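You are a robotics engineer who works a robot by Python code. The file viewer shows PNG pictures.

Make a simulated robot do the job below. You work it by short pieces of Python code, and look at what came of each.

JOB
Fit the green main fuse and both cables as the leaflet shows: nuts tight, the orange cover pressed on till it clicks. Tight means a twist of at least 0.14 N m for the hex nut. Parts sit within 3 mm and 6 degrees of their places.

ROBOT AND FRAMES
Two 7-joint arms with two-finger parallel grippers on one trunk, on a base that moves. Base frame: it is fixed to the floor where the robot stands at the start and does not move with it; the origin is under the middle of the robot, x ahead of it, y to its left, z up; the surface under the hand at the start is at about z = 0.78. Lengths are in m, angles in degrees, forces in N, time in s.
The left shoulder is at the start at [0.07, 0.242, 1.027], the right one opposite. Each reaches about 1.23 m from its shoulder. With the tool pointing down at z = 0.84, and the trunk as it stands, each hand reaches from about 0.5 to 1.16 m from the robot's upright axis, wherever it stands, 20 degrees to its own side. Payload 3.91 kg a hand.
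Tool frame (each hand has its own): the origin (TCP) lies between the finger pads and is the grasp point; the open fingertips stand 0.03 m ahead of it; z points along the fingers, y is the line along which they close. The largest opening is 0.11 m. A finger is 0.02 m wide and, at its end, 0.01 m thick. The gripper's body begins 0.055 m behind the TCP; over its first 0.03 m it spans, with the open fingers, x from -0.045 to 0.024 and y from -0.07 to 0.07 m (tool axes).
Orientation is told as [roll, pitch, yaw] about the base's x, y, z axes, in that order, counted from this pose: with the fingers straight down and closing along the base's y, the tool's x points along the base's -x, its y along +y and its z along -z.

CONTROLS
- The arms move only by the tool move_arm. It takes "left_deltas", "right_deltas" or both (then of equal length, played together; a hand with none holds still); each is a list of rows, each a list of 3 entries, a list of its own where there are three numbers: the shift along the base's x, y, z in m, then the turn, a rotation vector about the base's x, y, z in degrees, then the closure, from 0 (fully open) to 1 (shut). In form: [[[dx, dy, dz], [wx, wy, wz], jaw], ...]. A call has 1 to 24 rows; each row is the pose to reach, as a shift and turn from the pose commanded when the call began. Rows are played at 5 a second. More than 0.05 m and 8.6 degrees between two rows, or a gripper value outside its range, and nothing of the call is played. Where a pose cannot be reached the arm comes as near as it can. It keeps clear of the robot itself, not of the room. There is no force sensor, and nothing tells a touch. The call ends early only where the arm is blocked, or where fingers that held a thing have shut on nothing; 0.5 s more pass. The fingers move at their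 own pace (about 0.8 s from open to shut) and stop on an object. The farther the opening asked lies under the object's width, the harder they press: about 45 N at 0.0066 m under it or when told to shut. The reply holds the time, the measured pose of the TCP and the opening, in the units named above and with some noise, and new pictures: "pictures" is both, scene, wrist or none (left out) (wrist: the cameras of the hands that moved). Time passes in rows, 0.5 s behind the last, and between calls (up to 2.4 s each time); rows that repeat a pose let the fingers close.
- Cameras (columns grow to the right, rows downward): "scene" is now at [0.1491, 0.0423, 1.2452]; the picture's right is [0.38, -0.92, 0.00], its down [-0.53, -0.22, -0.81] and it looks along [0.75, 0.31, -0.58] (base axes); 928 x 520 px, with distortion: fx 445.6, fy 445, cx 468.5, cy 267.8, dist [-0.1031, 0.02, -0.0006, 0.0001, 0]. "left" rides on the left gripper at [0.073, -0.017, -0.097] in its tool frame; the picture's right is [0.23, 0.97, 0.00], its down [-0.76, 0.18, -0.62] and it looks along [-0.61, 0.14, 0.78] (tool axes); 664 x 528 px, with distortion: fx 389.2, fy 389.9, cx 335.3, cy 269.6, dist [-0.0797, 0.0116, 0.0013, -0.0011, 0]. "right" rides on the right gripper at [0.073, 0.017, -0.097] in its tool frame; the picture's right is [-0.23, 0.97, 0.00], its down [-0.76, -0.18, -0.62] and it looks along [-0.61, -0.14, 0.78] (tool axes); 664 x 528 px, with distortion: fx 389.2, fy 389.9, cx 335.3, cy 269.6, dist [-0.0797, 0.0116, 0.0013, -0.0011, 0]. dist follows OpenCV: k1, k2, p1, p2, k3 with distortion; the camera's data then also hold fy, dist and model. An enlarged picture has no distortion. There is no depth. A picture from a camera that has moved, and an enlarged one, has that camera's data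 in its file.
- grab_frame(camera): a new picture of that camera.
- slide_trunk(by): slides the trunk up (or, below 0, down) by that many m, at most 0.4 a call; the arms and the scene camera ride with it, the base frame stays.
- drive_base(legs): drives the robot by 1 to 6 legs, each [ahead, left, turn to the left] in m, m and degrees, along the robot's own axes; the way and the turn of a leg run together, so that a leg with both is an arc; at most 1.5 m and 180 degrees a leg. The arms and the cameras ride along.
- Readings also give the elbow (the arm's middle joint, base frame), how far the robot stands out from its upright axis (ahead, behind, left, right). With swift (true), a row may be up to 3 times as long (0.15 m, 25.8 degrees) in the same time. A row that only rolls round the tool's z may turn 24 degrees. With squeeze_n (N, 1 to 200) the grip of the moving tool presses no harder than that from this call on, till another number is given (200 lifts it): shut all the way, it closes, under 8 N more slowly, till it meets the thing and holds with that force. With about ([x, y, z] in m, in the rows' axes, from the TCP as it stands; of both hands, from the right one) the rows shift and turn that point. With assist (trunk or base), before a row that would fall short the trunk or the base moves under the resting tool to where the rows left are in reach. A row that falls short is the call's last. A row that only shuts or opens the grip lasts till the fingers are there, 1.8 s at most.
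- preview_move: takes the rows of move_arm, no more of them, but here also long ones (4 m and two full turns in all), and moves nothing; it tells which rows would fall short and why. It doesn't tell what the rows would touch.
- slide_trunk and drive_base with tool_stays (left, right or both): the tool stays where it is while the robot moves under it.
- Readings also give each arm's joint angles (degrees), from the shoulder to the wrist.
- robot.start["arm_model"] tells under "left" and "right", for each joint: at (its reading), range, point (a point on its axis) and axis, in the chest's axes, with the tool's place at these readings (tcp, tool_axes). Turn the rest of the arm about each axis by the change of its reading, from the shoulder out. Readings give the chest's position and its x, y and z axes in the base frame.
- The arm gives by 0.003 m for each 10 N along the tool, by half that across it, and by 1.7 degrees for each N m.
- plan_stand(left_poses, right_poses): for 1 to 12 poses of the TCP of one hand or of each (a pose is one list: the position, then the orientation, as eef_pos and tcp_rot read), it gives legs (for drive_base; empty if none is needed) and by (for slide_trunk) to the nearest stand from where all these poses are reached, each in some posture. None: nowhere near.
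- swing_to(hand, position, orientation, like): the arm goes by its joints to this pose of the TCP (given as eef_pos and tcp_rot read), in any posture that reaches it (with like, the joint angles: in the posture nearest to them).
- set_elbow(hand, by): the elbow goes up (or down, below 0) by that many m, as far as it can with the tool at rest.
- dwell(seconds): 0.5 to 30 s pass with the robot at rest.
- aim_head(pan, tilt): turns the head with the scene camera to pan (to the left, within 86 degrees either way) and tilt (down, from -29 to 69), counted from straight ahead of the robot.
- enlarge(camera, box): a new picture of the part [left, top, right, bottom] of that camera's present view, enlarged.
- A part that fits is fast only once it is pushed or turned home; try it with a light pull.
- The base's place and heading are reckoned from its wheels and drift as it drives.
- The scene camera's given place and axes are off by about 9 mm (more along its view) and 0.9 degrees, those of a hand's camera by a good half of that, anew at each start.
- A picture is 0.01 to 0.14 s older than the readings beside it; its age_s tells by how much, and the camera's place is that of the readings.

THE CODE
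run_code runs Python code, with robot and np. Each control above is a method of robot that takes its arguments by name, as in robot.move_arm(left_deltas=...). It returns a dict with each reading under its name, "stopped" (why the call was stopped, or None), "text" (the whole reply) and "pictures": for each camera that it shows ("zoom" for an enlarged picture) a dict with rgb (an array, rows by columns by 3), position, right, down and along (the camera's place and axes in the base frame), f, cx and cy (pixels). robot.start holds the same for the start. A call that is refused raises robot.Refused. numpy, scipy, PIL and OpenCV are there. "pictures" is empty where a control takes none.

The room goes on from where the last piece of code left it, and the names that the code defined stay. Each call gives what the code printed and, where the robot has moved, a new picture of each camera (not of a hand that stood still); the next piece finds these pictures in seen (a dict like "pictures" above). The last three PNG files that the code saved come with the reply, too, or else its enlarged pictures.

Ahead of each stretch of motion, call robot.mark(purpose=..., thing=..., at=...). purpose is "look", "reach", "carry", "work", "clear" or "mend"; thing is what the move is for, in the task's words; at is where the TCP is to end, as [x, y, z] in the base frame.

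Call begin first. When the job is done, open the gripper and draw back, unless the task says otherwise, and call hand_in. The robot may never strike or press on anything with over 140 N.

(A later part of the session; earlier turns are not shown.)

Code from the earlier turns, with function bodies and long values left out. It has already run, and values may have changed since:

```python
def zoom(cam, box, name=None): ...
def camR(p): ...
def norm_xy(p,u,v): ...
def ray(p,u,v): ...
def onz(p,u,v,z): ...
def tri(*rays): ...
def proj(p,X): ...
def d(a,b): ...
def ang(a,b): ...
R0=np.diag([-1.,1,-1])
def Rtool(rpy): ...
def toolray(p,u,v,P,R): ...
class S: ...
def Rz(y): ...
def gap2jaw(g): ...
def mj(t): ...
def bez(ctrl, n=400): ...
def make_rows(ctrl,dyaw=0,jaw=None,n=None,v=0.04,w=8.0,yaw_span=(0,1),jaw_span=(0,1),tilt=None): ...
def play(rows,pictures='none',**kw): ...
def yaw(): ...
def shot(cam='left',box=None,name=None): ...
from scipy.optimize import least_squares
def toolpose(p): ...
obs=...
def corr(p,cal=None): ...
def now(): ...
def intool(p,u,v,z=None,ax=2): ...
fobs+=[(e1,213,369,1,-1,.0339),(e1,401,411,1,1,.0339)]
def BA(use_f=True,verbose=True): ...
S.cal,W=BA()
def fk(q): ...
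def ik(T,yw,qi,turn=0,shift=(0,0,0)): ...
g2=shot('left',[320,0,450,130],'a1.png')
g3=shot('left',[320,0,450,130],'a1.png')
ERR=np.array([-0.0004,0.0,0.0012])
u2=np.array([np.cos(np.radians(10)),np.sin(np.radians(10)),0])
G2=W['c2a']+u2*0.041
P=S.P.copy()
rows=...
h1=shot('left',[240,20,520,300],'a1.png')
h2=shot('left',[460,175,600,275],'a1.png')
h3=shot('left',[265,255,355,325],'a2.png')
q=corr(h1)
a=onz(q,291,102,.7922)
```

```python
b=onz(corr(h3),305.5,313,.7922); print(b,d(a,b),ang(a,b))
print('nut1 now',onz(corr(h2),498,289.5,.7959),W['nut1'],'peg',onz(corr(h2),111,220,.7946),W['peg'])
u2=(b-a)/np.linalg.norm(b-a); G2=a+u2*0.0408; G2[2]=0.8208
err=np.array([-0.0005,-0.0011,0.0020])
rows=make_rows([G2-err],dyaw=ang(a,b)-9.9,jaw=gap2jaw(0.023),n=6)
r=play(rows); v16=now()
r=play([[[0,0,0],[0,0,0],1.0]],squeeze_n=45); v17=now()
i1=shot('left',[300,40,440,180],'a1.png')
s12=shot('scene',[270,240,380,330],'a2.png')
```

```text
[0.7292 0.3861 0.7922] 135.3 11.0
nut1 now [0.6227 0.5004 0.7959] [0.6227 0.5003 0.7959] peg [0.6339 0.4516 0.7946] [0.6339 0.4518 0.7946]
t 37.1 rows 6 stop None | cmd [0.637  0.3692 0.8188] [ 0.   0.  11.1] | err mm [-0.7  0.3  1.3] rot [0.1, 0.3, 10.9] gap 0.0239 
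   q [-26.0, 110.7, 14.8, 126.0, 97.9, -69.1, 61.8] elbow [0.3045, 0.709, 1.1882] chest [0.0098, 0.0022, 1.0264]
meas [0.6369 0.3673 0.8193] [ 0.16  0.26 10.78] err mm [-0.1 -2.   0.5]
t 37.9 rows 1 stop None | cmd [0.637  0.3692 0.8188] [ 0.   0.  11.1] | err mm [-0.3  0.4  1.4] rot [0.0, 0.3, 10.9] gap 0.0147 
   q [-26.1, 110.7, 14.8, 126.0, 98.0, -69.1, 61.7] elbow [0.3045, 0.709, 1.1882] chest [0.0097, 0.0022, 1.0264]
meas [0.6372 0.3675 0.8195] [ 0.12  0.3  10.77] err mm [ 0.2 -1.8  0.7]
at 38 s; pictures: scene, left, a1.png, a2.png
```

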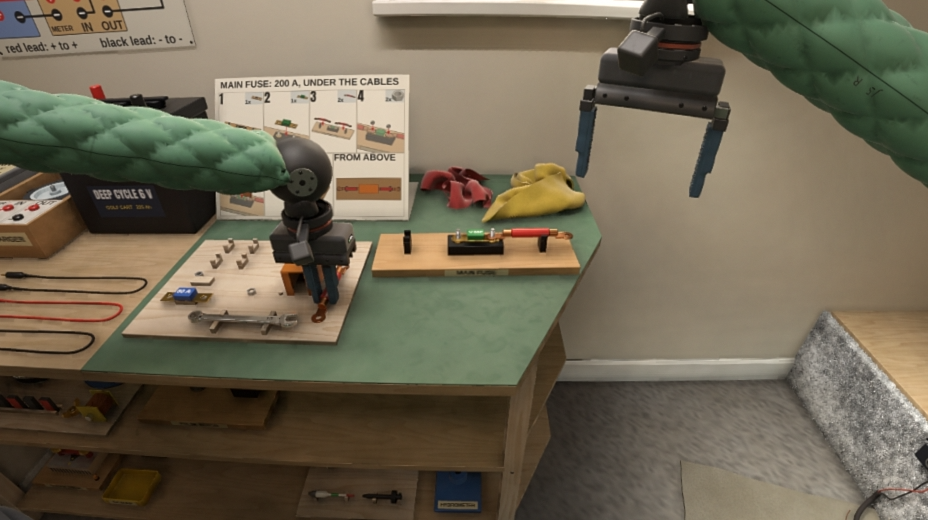

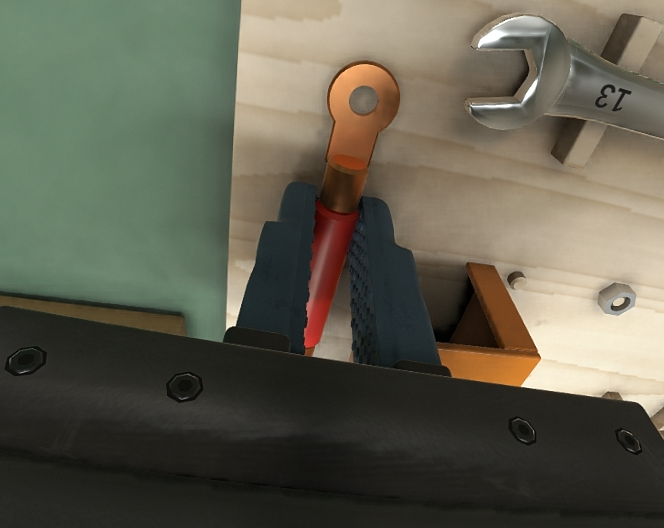

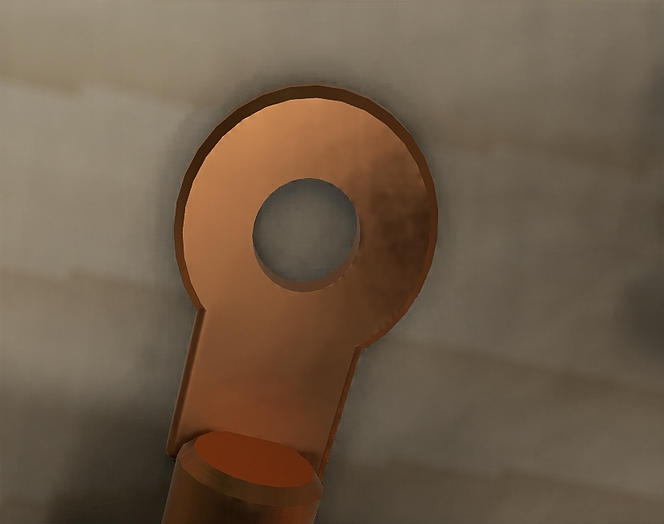

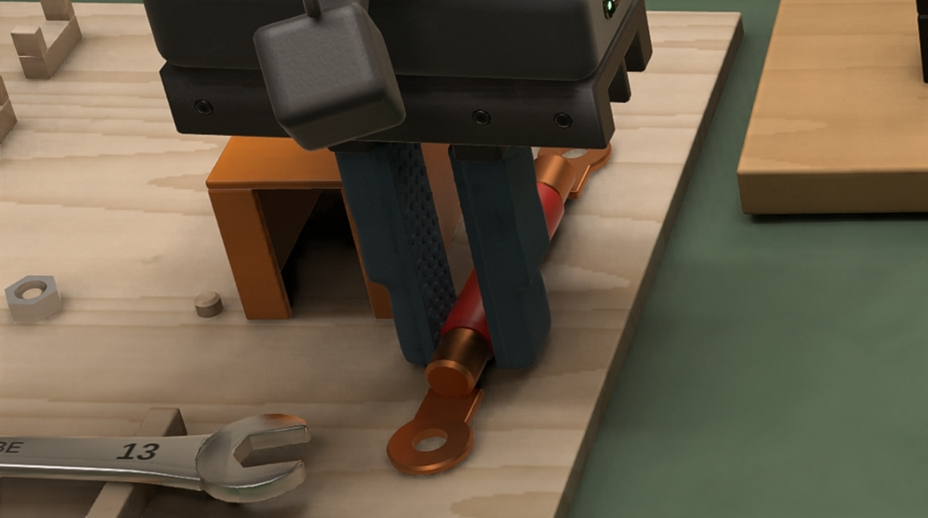

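```python
hC=intool(i1,306.5,235,0.0275); print(hC,'dia',d(intool(i1,253,235,.0275),intool(i1,360,235,.0275)))
SL=np.array([0.8185,0.2005,0.8428]); SR=np.array([0.8352,0.1420,0.8428]); ub=np.array([np.cos(np.radians(-74)),np.sin(np.radians(-74)),0])
T=SL-ub*hC[0]; T[2]=0.8815
robot.mark(purpose="carry",thing="second cable",at=[float(T[0]),float(T[1]),0.856])
P=S.P.copy()
rows=make_rows([P+[0,-0.004,0.04],P+[0.004,-0.012,0.088],[0.73,0.30,0.92],T-ERR+[-0.01,0.008,0.03],T-ERR],dyaw=106.15-yaw(),yaw_span=(0.22,1),w=8.5)
print(len(rows),robot.preview_move(left_deltas=rows)['text']); print(np.c_[np.array([x[0] for x in rows])+P,[x[1][2] for x in rows]])
```

```text
[ 0.0416 -0.0003  0.0275] dia 9.0
22 every row is in reach
[[ 0.637   0.3691  0.8205  0.    ]
 [ 0.637   0.3686  0.8255  0.    ]
 [ 0.6371  0.3677  0.8333  0.    ]
 [ 0.6374  0.3664  0.8438  0.    ]
 [ 0.6383  0.3645  0.8564  0.0246]
 [ 0.6406  0.3616  0.8706  1.2443]
 [ 0.6458  0.3567  0.8853  4.1389]
 [ 0.6556  0.3491  0.8977  8.4826]
 [ 0.6692  0.3396  0.9059 14.0497]
 [ 0.6846  0.3292  0.911  20.6146]
 [ 0.7007  0.3183  0.9138 27.9515]
 [ 0.7168  0.3073  0.9151 35.8346]
 [ 0.7326  0.2962  0.9154 44.0382]
 [ 0.7477  0.2854  0.9148 52.3366]
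 [ 0.7619  0.275   0.9131 60.5041]
 [ 0.7748  0.2655  0.91   68.315 ]
 [ 0.786   0.2571  0.9054 75.5435]
 [ 0.7949  0.2503  0.8993 81.9639]
 [ 0.8012  0.2454  0.8925 87.3505]
 [ 0.805   0.2424  0.8862 91.4775]
 [ 0.8069  0.2409  0.8819 94.1193]
 [ 0.8074  0.2405  0.8803 95.05  ]]
at 38 s; pictures: scene
```

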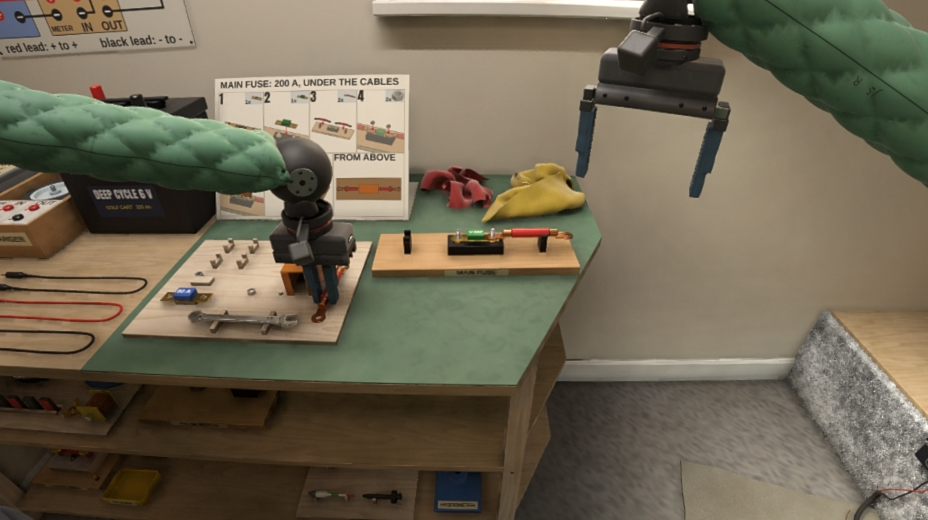

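```python
r=play(rows); v18=now()
i2=shot('left',[300,40,440,180],'a1.png')
s13=shot('scene',[370,200,490,270],'a2.png')
```

```text
t 42.6 rows 22 stop None | cmd [0.8074 0.2405 0.8803] [  0.    0.  106.2] | err mm [-1.  -0.2  1.4] rot [0.1, 0.3, 106.0] gap 0.0147 
   q [-42.5, 136.8, 28.8, 105.3, 118.9, -60.8, 151.4] elbow [0.4563, 0.5342, 1.3044] chest [0.0104, 0.0016, 1.0256]
meas [0.8073 0.2394 0.8832] [  0.16   0.26 106.  ] err mm [-0.2 -1.1  2.9]
at 43 s; pictures: scene, left, a1.png, a2.png
```

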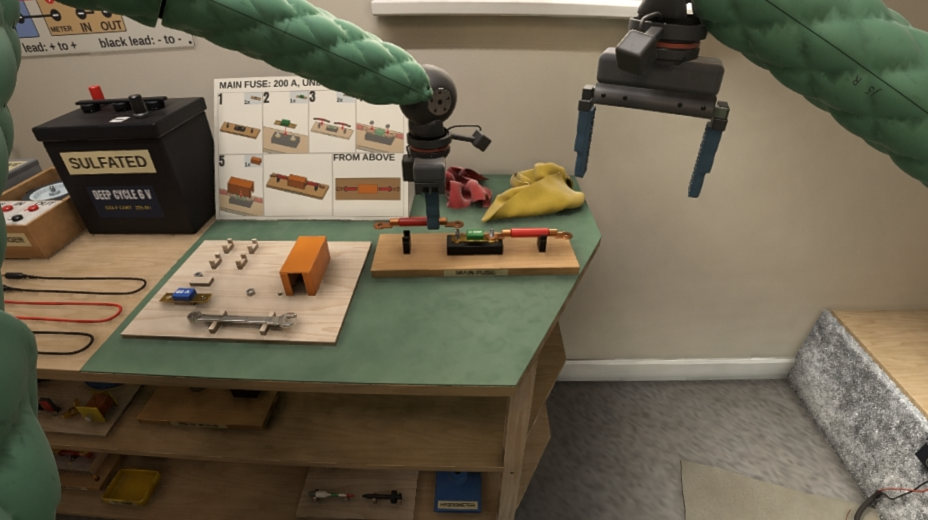

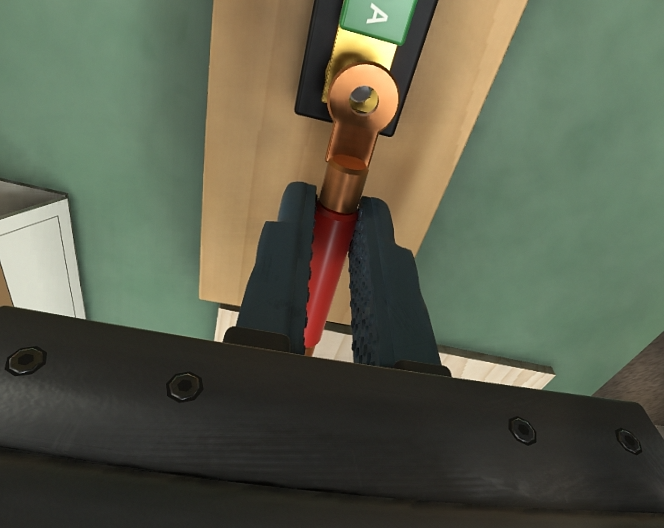

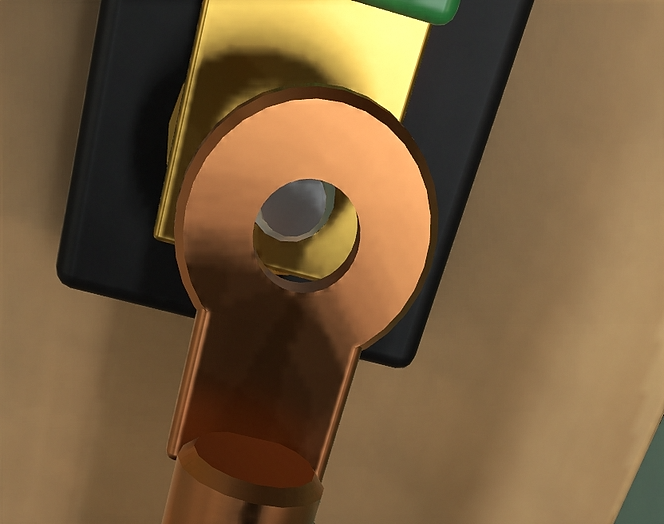

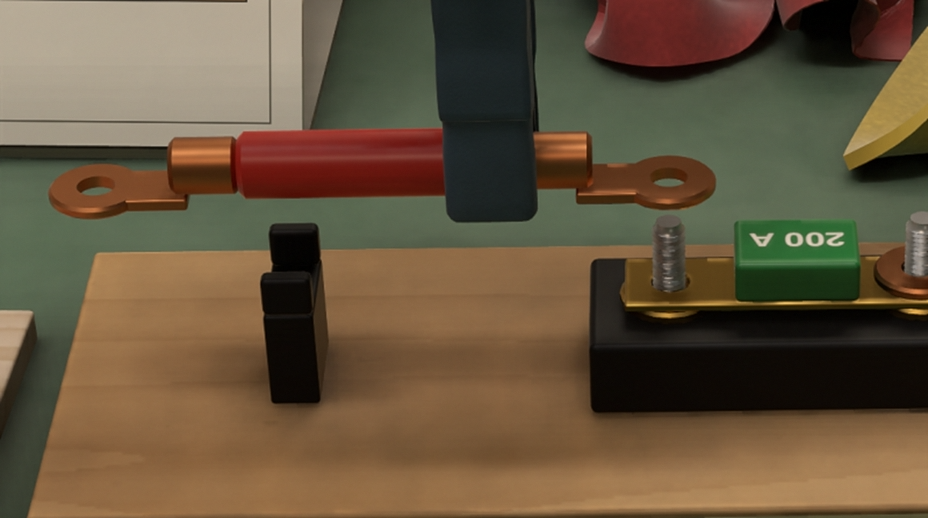

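```python
def fit_circle(p,pts,z,r=None):
    X=np.array([onz(p,u,v,z)[:2] for u,v in pts])
    f=(lambda x: np.linalg.norm(X-x[:2],axis=1)-(r if r else x[2]))
    s=least_squares(lambda x:f(x)*1000,np.r_[X.mean(0),0.004] if not r else X.mean(0),x_scale=1e-3); return s.x,s.fun.round(2)
P,R=toolpose(i2); H=P+R@intool(i2,306.5,235.5,.0275)
c,e=fit_circle(corr(i2),[(261,213),(272,231),(289,236),(311,229),(324,212),(326,194),(321,181)],.8428,0.0031); print(H,c,e,(c-H[:2])*1000)
q=corr(v18); a_,b_=onz(q,213,0,.801),onz(q,199,298,.801); print(ang(a_,b_))
o=proj(s13,H)-[668,177]; print(o, proj(s13,[c[0],c[1],.8428])-[669,221], proj(s13,P+R@(hC-[.135,0,0]))-[96,185])
print(tri(ray(corr(i2),*proj(corr(i2),[c[0],c[1],.8428])),ray(s13,*(np.array([669,221])+o))))
```

```text
[0.819  0.1994 0.8559] [0.8193 0.1999] [-0.08  0.06 -0.03 -0.04  0.02  0.01 -0.06] [0.2601 0.5292]
105.9
[ -6.8616 -19.0351] [ -8.7648 -16.4402] [ -1.1103 -12.4307]
(array([0.8194, 0.1996, 0.8435]), [0.2, 0.2])
at 43 s; pictures: none, as the robot has not moved
```

```python
rows=[[[0.0003,0.0004,z],[0,0,0],1.0] for z in (-0.003,-0.007,-0.010,-0.013,-0.017,-0.022,-0.026,-0.028)]
r=play(rows); v19=now()
i3=shot('left',[300,40,440,180],'a1.png')
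s14=shot('scene',[370,200,490,270],'a2.png')
```

```text
t 44.4 rows 8 stop None | cmd [0.8077 0.2409 0.8523] [  0.    0.  106.2] | err mm [-1.8  1.1  3.2] rot [0.1, 0.2, 105.9] gap 0.0147 
   q [-44.3, 137.1, 28.1, 105.4, 117.6, -58.7, 151.8] elbow [0.4683, 0.5332, 1.2963] chest [0.0103, 0.0015, 1.0256]
meas [0.8066 0.2405 0.8563] [  0.1    0.14 105.9 ] err mm [-1.1 -0.4  4. ]
at 44 s; pictures: scene, left, a1.png, a2.png
```

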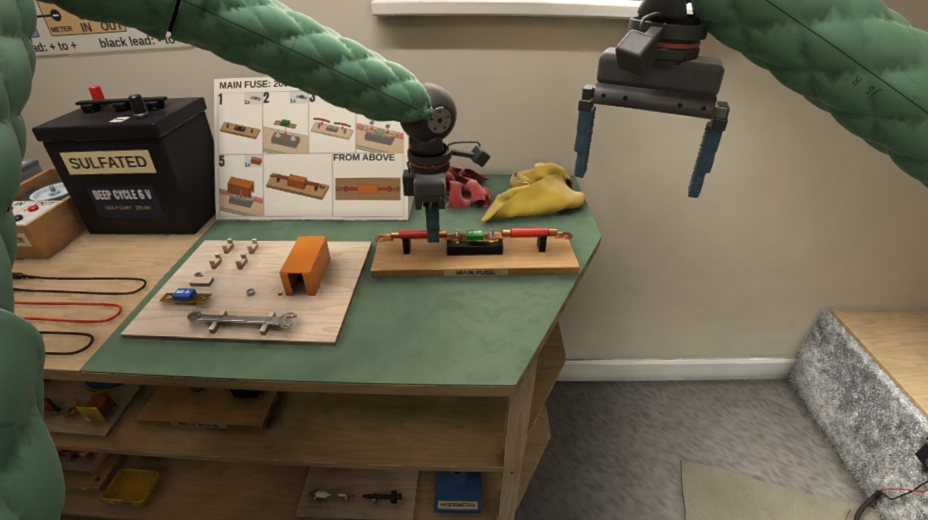

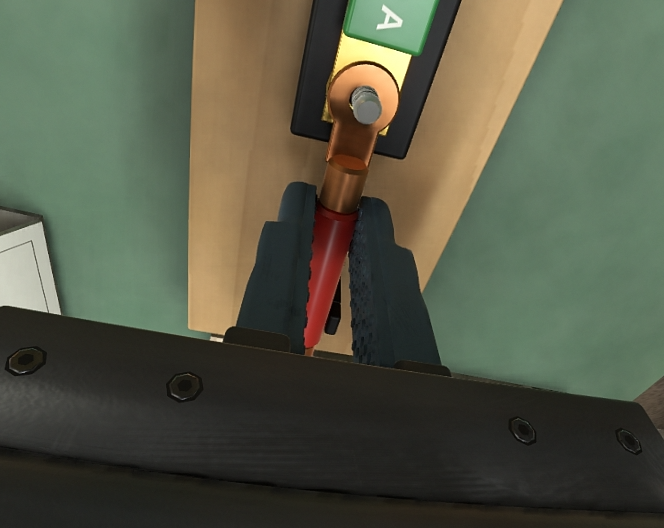

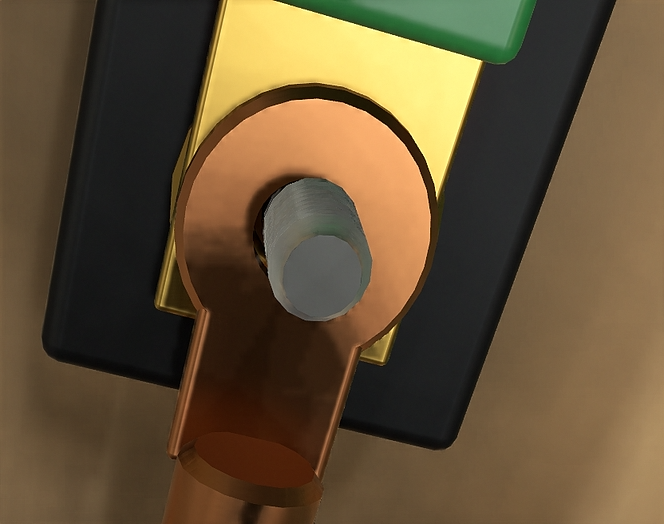

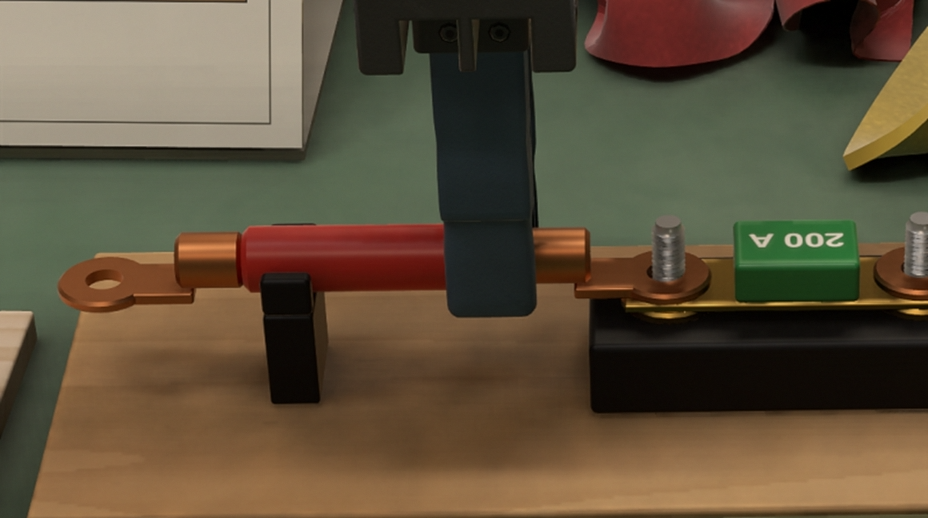

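```python
print(onz(corr(i3),322,275,.8428), onz(corr(g3),351,145,.8428))
robot.mark(purpose="clear",thing="second cable",at=[0.807,0.24,0.90])
r=play([[[0,0,0.0015],[0,0,0],gap2jaw(0.026)]])
N1=np.array([0.6227,0.5003,0.7959]); ERR=np.array([-0.0005,-0.0008,0.0018])
robot.mark(purpose="reach",thing="first hex nut",at=[0.6227,0.5003,0.8214])
P=S.P.copy(); G=np.r_[N1[:2],0.845]
rows=make_rows([P+[0,0,0.03],P+[-0.008,0.008,0.055],[0.70,0.38,0.915],G+[0.004,-0.008,0.065],G-ERR+[0,0,0.03],G-ERR],dyaw=102.6-yaw())
print(robot.preview_move(left_deltas=rows)['text']); print(np.array([x[0] for x in rows])+P)
r=play(rows); v20=now()
j1=shot('left',[260,110,410,260],'a1.png')
s15=shot('scene',[430,215,520,265],'a2.png')
```

```text
[0.8184 0.1997 0.8428] [0.835  0.142  0.8428]
t 45.2 rows 1 stop None | cmd [0.8077 0.2409 0.8538] [  0.    0.  106.2] | err mm [-1.2  1.5  1.2] rot [0.2, 0.2, 105.9] gap 0.0258 
   q [-44.4, 137.1, 28.1, 105.4, 117.7, -58.7, 151.7] elbow [0.4669, 0.5316, 1.2955] chest [0.0104, 0.0015, 1.0255]
every row is in reach
[[0.8077 0.2409 0.8588]
 [0.8068 0.2419 0.8729]
 [0.8007 0.2492 0.8922]
 [0.7849 0.2691 0.9037]
 [0.7649 0.295  0.9088]
 [0.7429 0.3242 0.9115]
 [0.7199 0.3553 0.9128]
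 [0.6969 0.3874 0.9131]
 [0.6749 0.4194 0.9123]
 [0.6547 0.4497 0.9091]
 [0.6374 0.4768 0.9012]
 [0.6265 0.4948 0.8832]
 [0.6236 0.5002 0.8624]
 [0.6232 0.5011 0.8482]
 [0.6232 0.5011 0.8432]]
t 48.7 rows 15 stop None | cmd [0.6232 0.5011 0.8432] [  0.    0.  102.6] | err mm [-2.7 -0.3  1.4] rot [0.1, -0.2, 102.7] gap 0.0258 
   q [8.5, 107.7, -18.9, 121.5, 99.8, -72.5, 137.5] elbow [0.1988, 0.7395, 1.18] chest [0.0073, 0.0036, 1.0267]
meas [0.6221 0.4998 0.8455] [  0.13  -0.22 102.74] err mm [-1.1 -1.3  2.3]
at 49 s; pictures: scene, left, a1.png, a2.png
```

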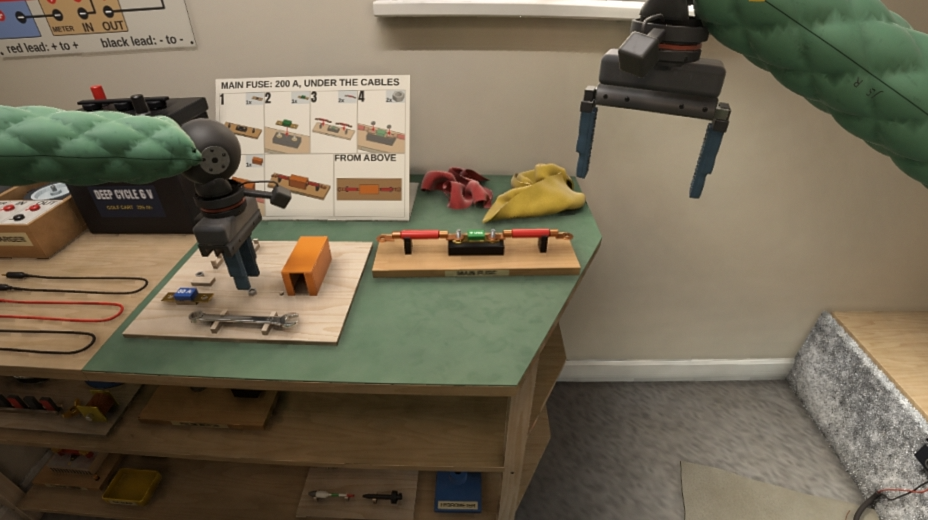

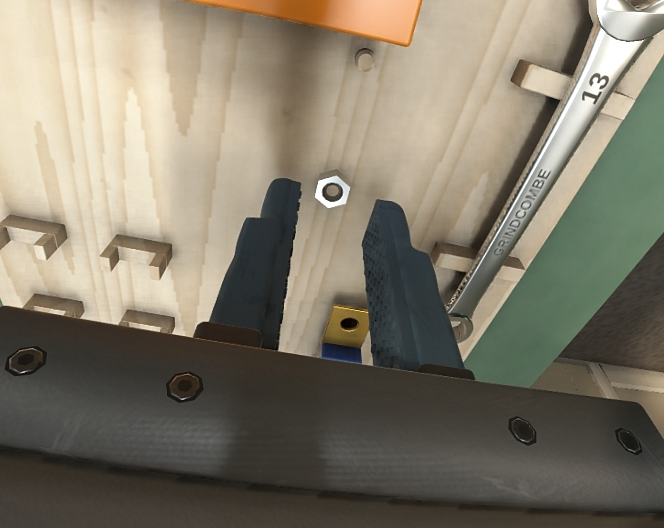

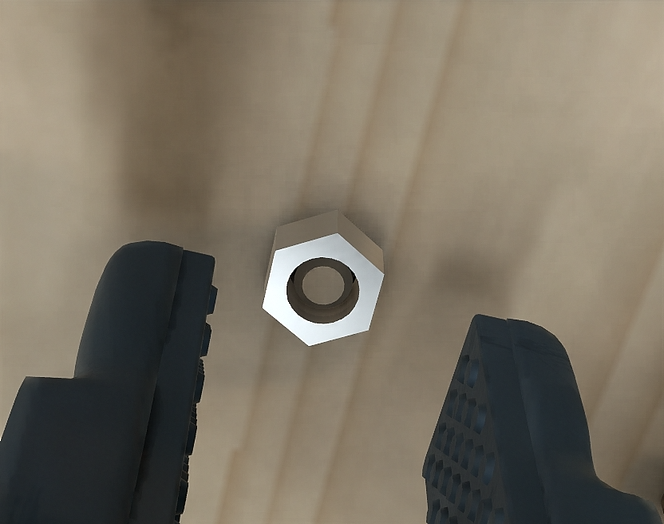

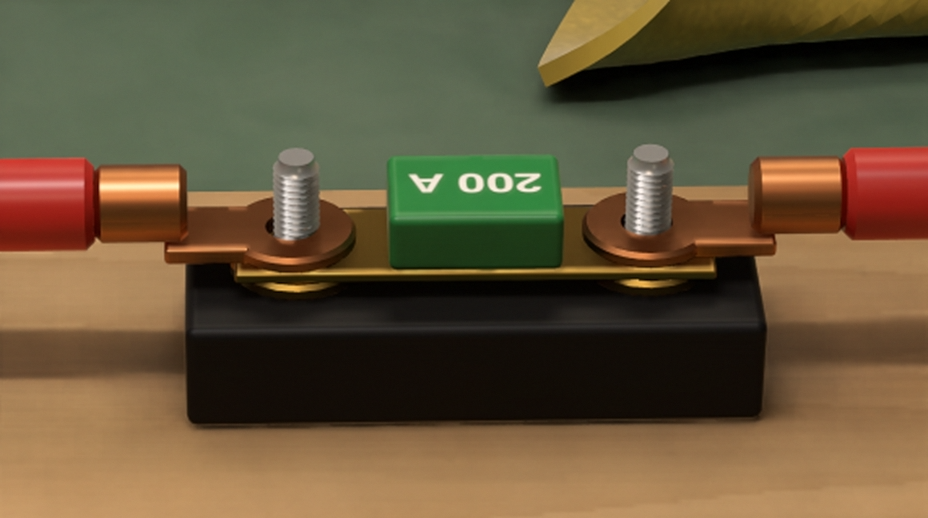

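```python
print(onz(corr(j1),323,290,.7959))
obs['nut1']+=[(h2,498,289.5),(j1,323,290)]; obs['peg'].append((h2,111,220)); obs['c2a'].append((h1,291,102)); obs['sL'].append((i3,322,275))
fobs+=[(j1,215,256,1,-1,.0258),(j1,474,313,1,1,.0258),(j1,422,476,-1,1,.0258)]
S.cal,W=BA()
P,R=toolpose(j1); X=onz(corr(j1),323,290,W['nut1'][2]); print(X,P,(X-P)*1000)
q=corr(j1); t=[onz(q,*x,W['nut1'][2]) for x in [(274,250),(338,233),(384,274),(368,330),(309,346),(262,308)]]; print([d(t[i],t[i+3]) for i in range(3)],[ang(t[i],t[i+3]) for i in range(3)])
```

```text
[0.6217 0.5014 0.7959]
cost 47.7 dt mm [-2.0147  0.9099  1.9144] +- [0.3432 0.294  0.4075] dr deg [ 0.2396  0.1466 -0.2402] +- [0.128  0.102  0.0753] e,zt,hw [ 0.7846 29.3945  9.9583] +- [0.1105 0.1998 0.0738]
nut1 [0.6224 0.5006 0.7962] [0.3 0.3 0.5]
peg [0.6336 0.452  0.7947] [0.3 0.3 0.5]
fh1 [0.6764 0.5343 0.7917] [0.3 0.3 0.8]
fh2 [0.686  0.4741 0.7921] [0.3 0.4 0.7]
fc1 [0.6641 0.5432 0.7912] [0.3 0.3 0.7]
fc2 [0.6852 0.5468 0.7923] [0.3 0.3 0.9]
fc3 [0.6771 0.4619 0.792 ] [0.3 0.4 0.7]
fc4 [0.6985 0.4652 0.7917] [0.3 0.4 0.7]
c1b [0.7471 0.5371 0.8022] [0.3 0.3 0.6]
c2a [0.5959 0.3603 0.7927] [0.4 0.4 0.8]
sL [0.8185 0.1998 0.8418] [0.2 0.3 1. ]
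nut2 [0.6386 0.6237 0.7964] [0.4 0.3 0.6]
c1a [0.717  0.6685 0.8012] [0.4 0.4 1. ]
blk1 [0.6289 0.6229 0.7974] [0.5 0.4 1. ]
blk2 [0.637  0.5881 0.7976] [0.5 0.5 1. ]
[0.6218 0.5011 0.7962] [0.6221 0.4998 0.8455] [ -0.2521   1.2749 -49.3408]
[15.3, 15.3, 15.2] [162.9, 102.9, 43.3]
at 49 s; pictures: none, as the robot has not moved
```

```python
rows=make_rows([S.P+[-0.0002,0.0012,-0.0235]],dyaw=0.2,jaw=gap2jaw(0.021),n=4)
r=play(rows); v21=now()
j2=shot('left',[270,140,400,270],'a1.png')
s16=shot('scene',[215,262,295,312],'a2.png')
```

```text
t 49.9 rows 4 stop None | cmd [0.623  0.5023 0.8197] [  0.    0.  102.8] | err mm [-1.3  0.1  1.8] rot [0.2, -0.2, 102.7] gap 0.0229 
   q [7.4, 106.6, -19.8, 121.4, 98.0, -71.2, 137.9] elbow [0.2039, 0.7418, 1.1749] chest [0.0075, 0.0036, 1.0267]
meas [0.6227 0.5016 0.8218] [  0.21  -0.06 102.79] err mm [-0.3 -0.7  2.1]
at 50 s; pictures: scene, left, a1.png, a2.png
```

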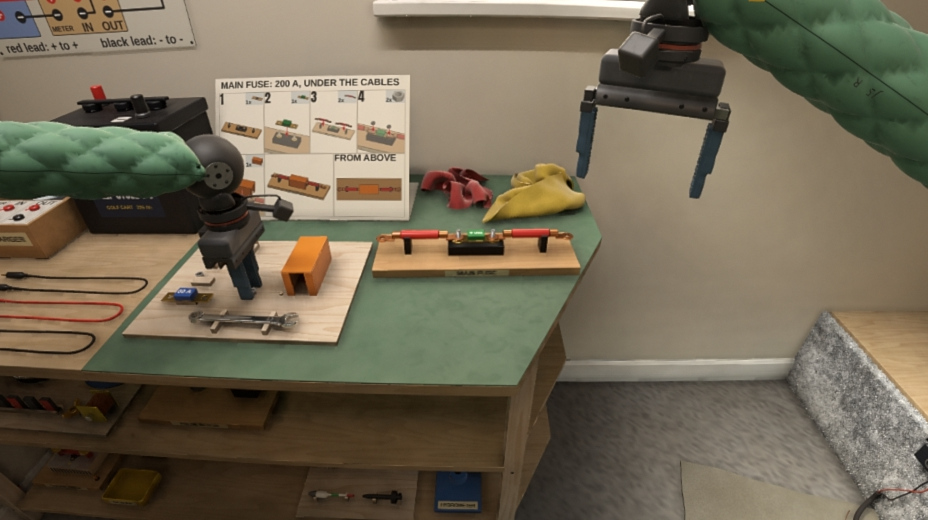

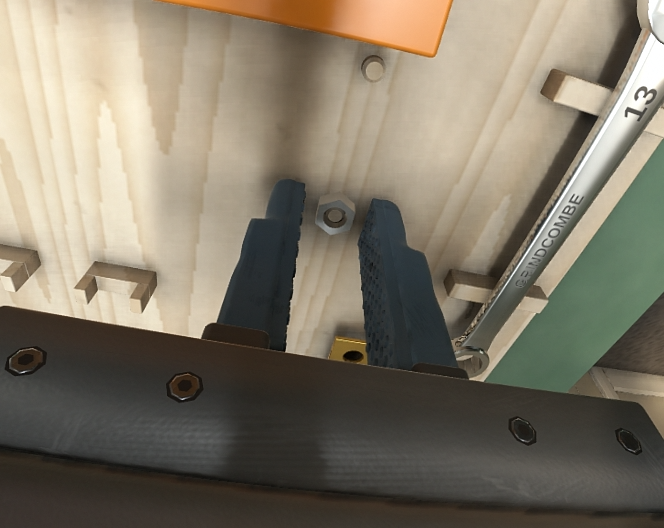

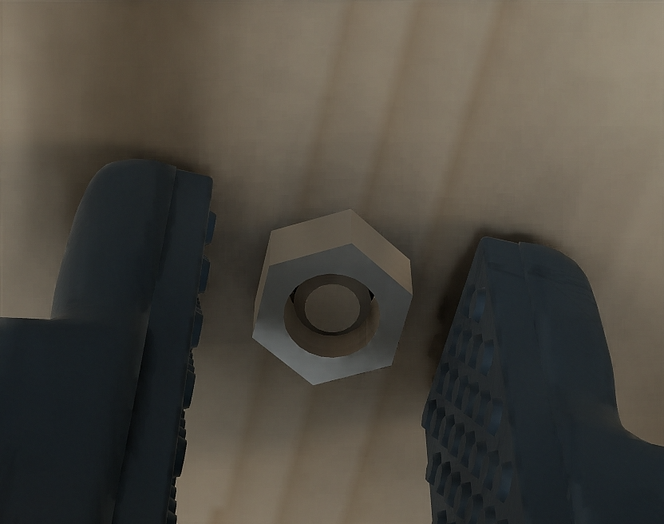

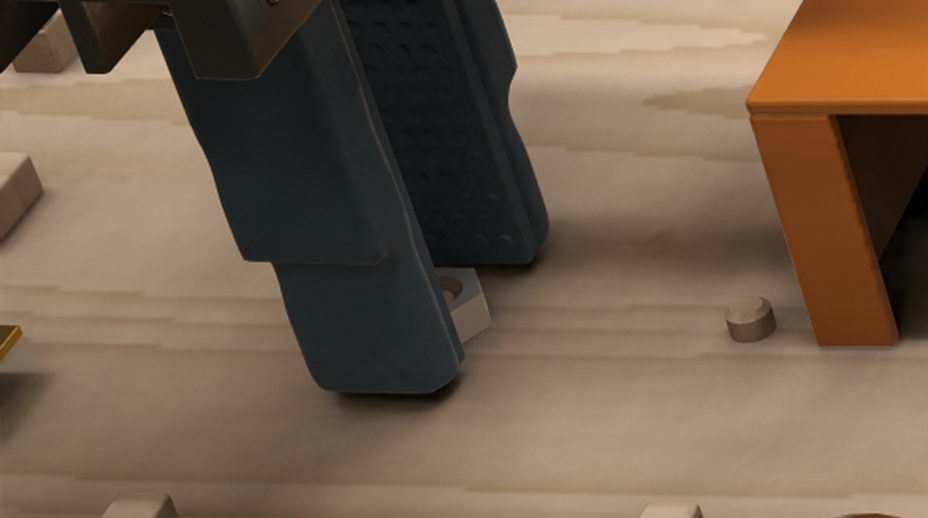

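```python
print(intool(j2,332,315,0.0256))
r=play([[[0,0,0],[0,0,0],1.0]],squeeze_n=25); v22=now()
j3=shot('left',[270,140,400,270],'a1.png')
```

```text
[0.0011 0.0005 0.0256]
t 50.7 rows 1 stop None | cmd [0.623  0.5023 0.8197] [  0.    0.  102.8] | err mm [-1.6  0.5  1.8] rot [0.1, 0.1, 102.9] gap 0.0122 
   q [7.6, 106.7, -20.1, 121.4, 98.0, -71.0, 137.9] elbow [0.2035, 0.743, 1.1703] chest [0.0075, 0.0036, 1.0267]
meas [0.6212 0.5025 0.8215] [  0.13  -0.01 102.82] err mm [-1.8  0.2  1.8]
at 51 s; pictures: scene, left, a1.png
```

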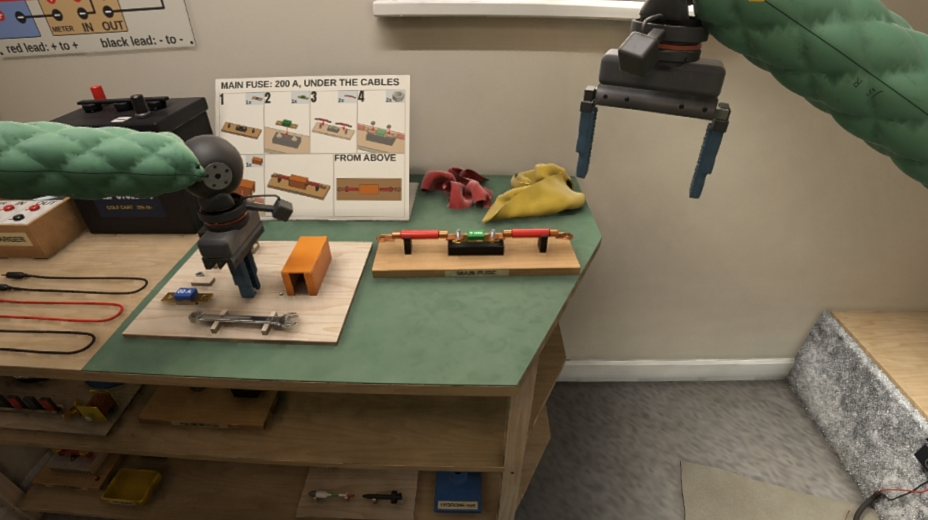

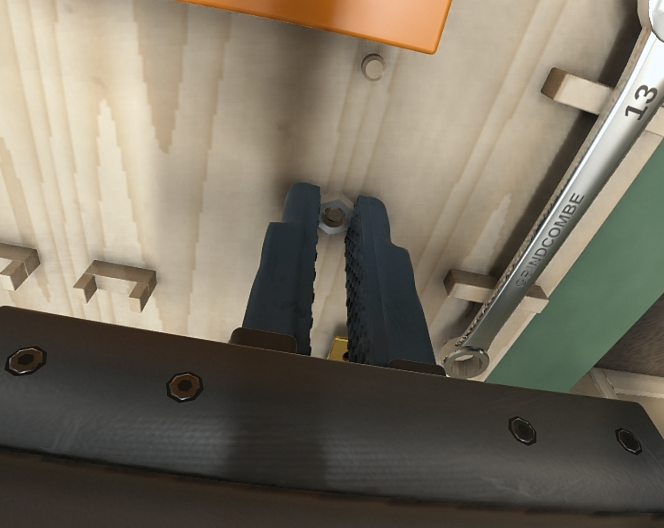

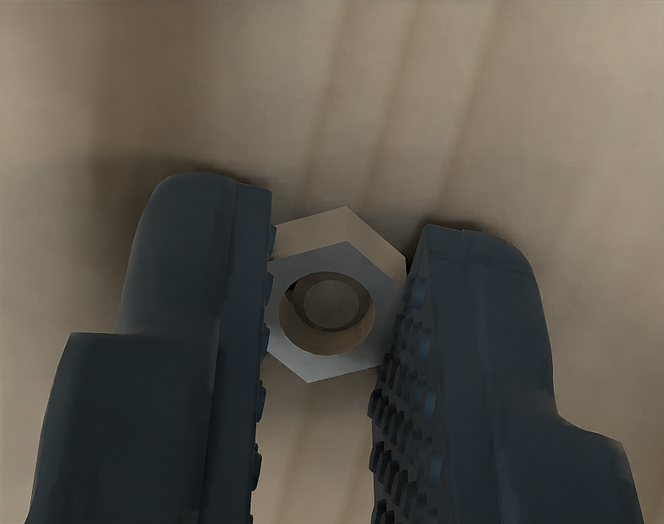

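```python
nC=intool(j3,327,313,0.0256); print(nC)
SR=np.array([0.835,0.1422,0.8425]); SL=np.array([0.8185,0.2000,0.8425])
Rt=Rz(115).as_matrix()@R0; T=SR-Rt@nC; T[2]=0.8946
robot.mark(purpose="carry",thing="first hex nut",at=[float(T[0]),float(T[1]),0.872])
P=S.P.copy(); ERR=np.array([-0.0008,-0.0002,0.0018])
rows=make_rows([P+[0,0,0.04],P+[0,0,0.08],P+[0.02,-0.03,0.10],[0.78,0.24,0.935],T-ERR+[-0.003,0.005,0.025],T-ERR],dyaw=115-yaw(),yaw_span=(0.2,1))
print(len(rows),robot.preview_move(left_deltas=rows)['text'])
r=play(rows); v23=now()
j4=shot('left',[270,130,400,260],'a1.png')
s17=shot('scene',[452,203,532,258],'a2.png')
```

```text
[ 0.0012 -0.      0.0256]
19 every row is in reach
t 55.0 rows 19 stop None | cmd [0.8353 0.1435 0.8928] [  0.   0. 115.] | err mm [-0.4 -0.1  2.5] rot [0.1, -0.2, 114.7] gap 0.0125 
   q [-48.6, 143.9, 37.1, 100.1, 120.8, -62.8, 164.7] elbow [0.5069, 0.4677, 1.3029] chest [0.01, 0.0006, 1.0264]
meas [0.8352 0.1419 0.8947] [  0.09  -0.11 114.69] err mm [-0.1 -1.6  1.9]
at 55 s; pictures: scene, left, a1.png, a2.png
```

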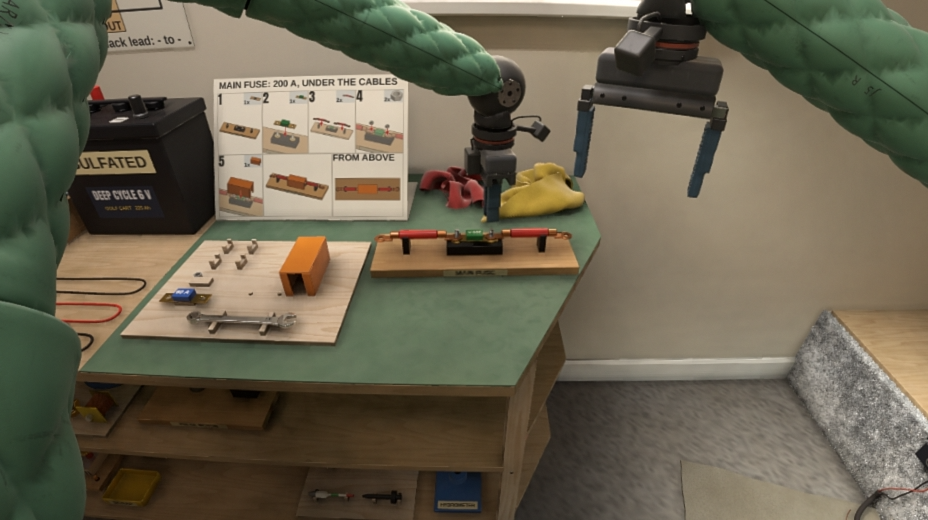

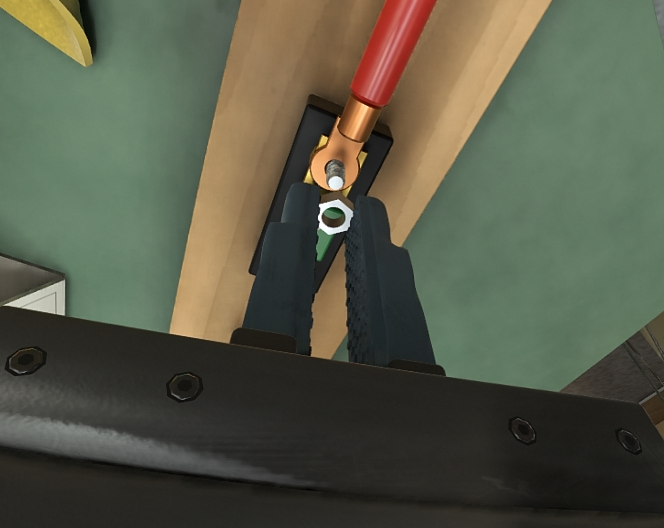

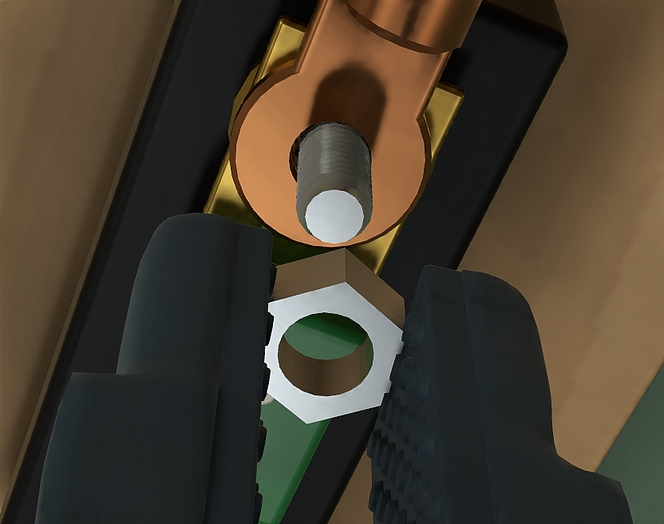

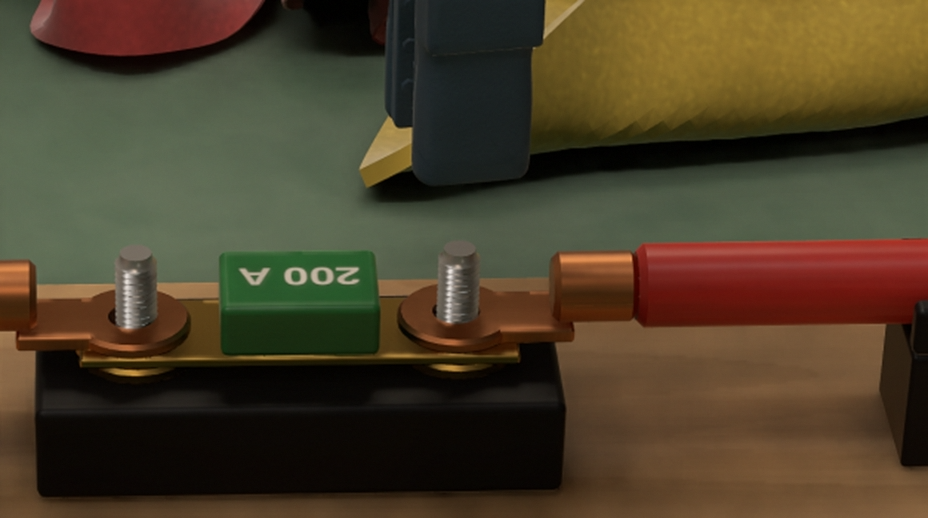

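```python
obs['sR']=[(g3,351,145),(g2,314,89),(j4,334.5,216)]
S.cal,W=BA(verbose=False); print(W['sR'],W['sL'])
nC=intool(j4,326,354,0.0256); P,R=toolpose(j4); N=P+R@nC; X=onz(corr(j4),334.5,216,0.8425); print(nC,N,X,(X-N)*1000)
dl=X-N; dl[2]+=0.0065+0.0015
rows=make_rows([S.P+dl*[1,1,0.5],S.P+dl],n=4)
r=play(rows); v24=now()
j5=shot('left',[270,130,400,260],'a1.png')
s18=shot('scene',[452,203,532,258],'a2.png')
```

```text
cost 50.6 dt mm [-2.0638  0.8692  2.0435] +- [0.3414 0.2928 0.4032] dr deg [ 0.2258  0.1578 -0.255 ] +- [0.1275 0.1017 0.075 ] e,zt,hw [ 0.7517 29.3942  9.9461] +- [0.1094 0.1998 0.0735]
[0.8351 0.1419 0.8395] [0.8185 0.1998 0.8419]
[ 0.001  -0.0001  0.0256] [0.8356 0.141  0.8691] [0.8354 0.1401 0.8425] [ -0.2557  -0.945  -26.5599]
t 56.1 rows 4 stop None | cmd [0.835  0.1425 0.8742] [  0.   0. 115.] | err mm [-1.4  0.7  1.6] rot [0.1, -0.2, 114.7] gap 0.0125 
   q [-49.7, 144.2, 36.5, 100.4, 120.1, -61.3, 165.2] elbow [0.5111, 0.4672, 1.2951] chest [0.01, 0.0005, 1.0264]
meas [0.8341 0.1413 0.8772] [  0.16  -0.04 114.54] err mm [-1.  -1.3  3. ]
at 56 s; pictures: scene, left, a1.png, a2.png
```

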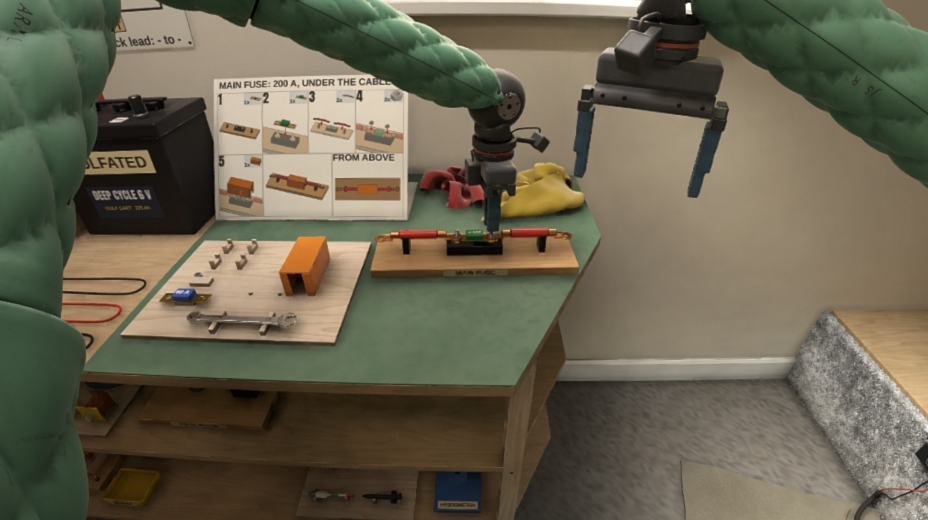

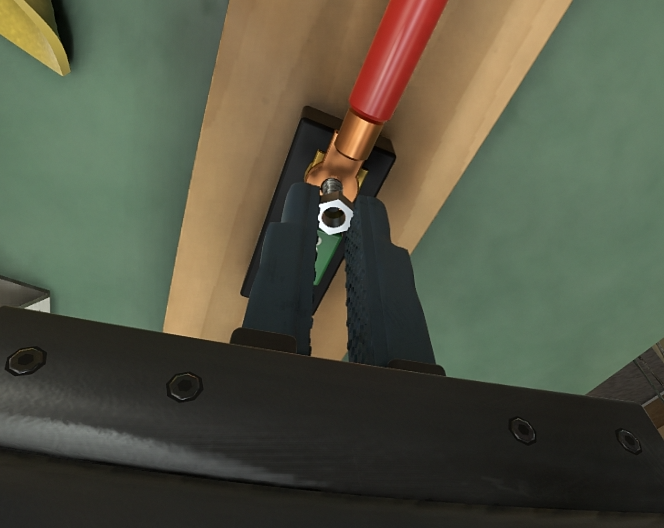

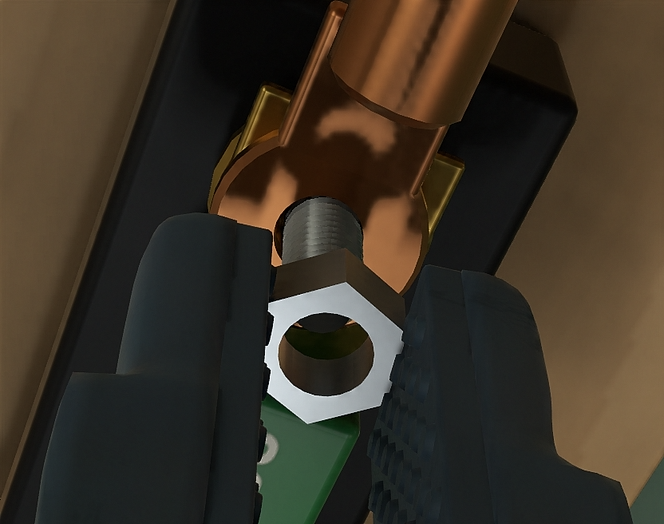

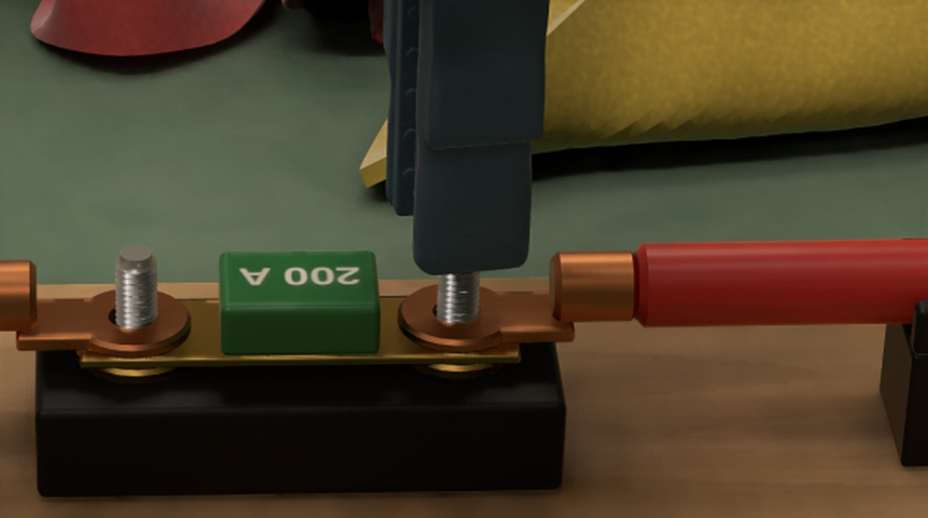

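```python
P,R=toolpose(j5); N=P+R@nC
for z in (.8425,.841,.8395):
    c,e=fit_circle(corr(j5),[(299,323),(310,330),(323,331),(338,328),(349,321)],z,0.0031)
    X=np.array([onz(corr(j5),*x,z)[:2] for x in [(299,323),(310,330),(323,331),(338,328),(349,321)]])
    c=least_squares(lambda x:(np.linalg.norm(X-x,axis=1)-0.0031)*1e3,N[:2],x_scale=1e-3).x
    print(z,c,(c-N[:2])*1000,'scene u of stud',proj(s18,[c[0],c[1],.836]))
for sx in(1,-1):
    for yy in (-.007,.007,.016): print(sx,yy,proj(s18,P+R@[sx*.01,yy,.0294]))
print('barrel',onz(corr(j4),405,48,.840), 'lug',onz(corr(j4),330,160,.829))
```

```text
0.8425 [0.8349 0.1404] [0.3593 0.0886] scene u of stud [448.2853 259.0519]
0.841 [0.8343 0.1411] [-0.171   0.7776] scene u of stud [444.1996 260.0086]
0.8395 [0.8338 0.1418] [-0.7013  1.4667] scene u of stud [440.1104 260.9662]
1 -0.007 [487.4359 184.1368]
1 0.007 [504.9802 220.3351]
1 0.016 [516.5256 244.1562]
-1 -0.007 [385.182  194.2022]
-1 0.007 [401.3295 230.6862]
-1 0.016 [411.9566 254.6975]
barrel [0.8402 0.1228 0.84  ] lug [0.8358 0.1403 0.829 ]
at 56 s; pictures: none, as the robot has not moved
```

```python
rows=[[[0.0001,0.0004,z],[0,0,0],1.0] for z in (-0.002,-0.004,-0.006,-0.008)]
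r=play(rows); v25=now()
j6=shot('left',[270,130,400,260],'a1.png')
s19=shot('scene',[452,203,532,258],'a2.png')
```

```text
t 57.4 rows 4 stop None | cmd [0.8351 0.1429 0.8662] [  0.   0. 115.] | err mm [-0.2  0.5  0.9] rot [0.1, -0.2, 114.7] gap 0.0125 
   q [-50.2, 144.4, 36.3, 100.5, 119.8, -60.6, 165.4] elbow [0.5162, 0.4657, 1.292] chest [0.01, 0.0006, 1.0264]
meas [0.835  0.1423 0.8675] [  0.16  -0.12 114.65] err mm [-0.1 -0.6  1.3]
at 57 s; pictures: scene, left, a1.png, a2.png
```

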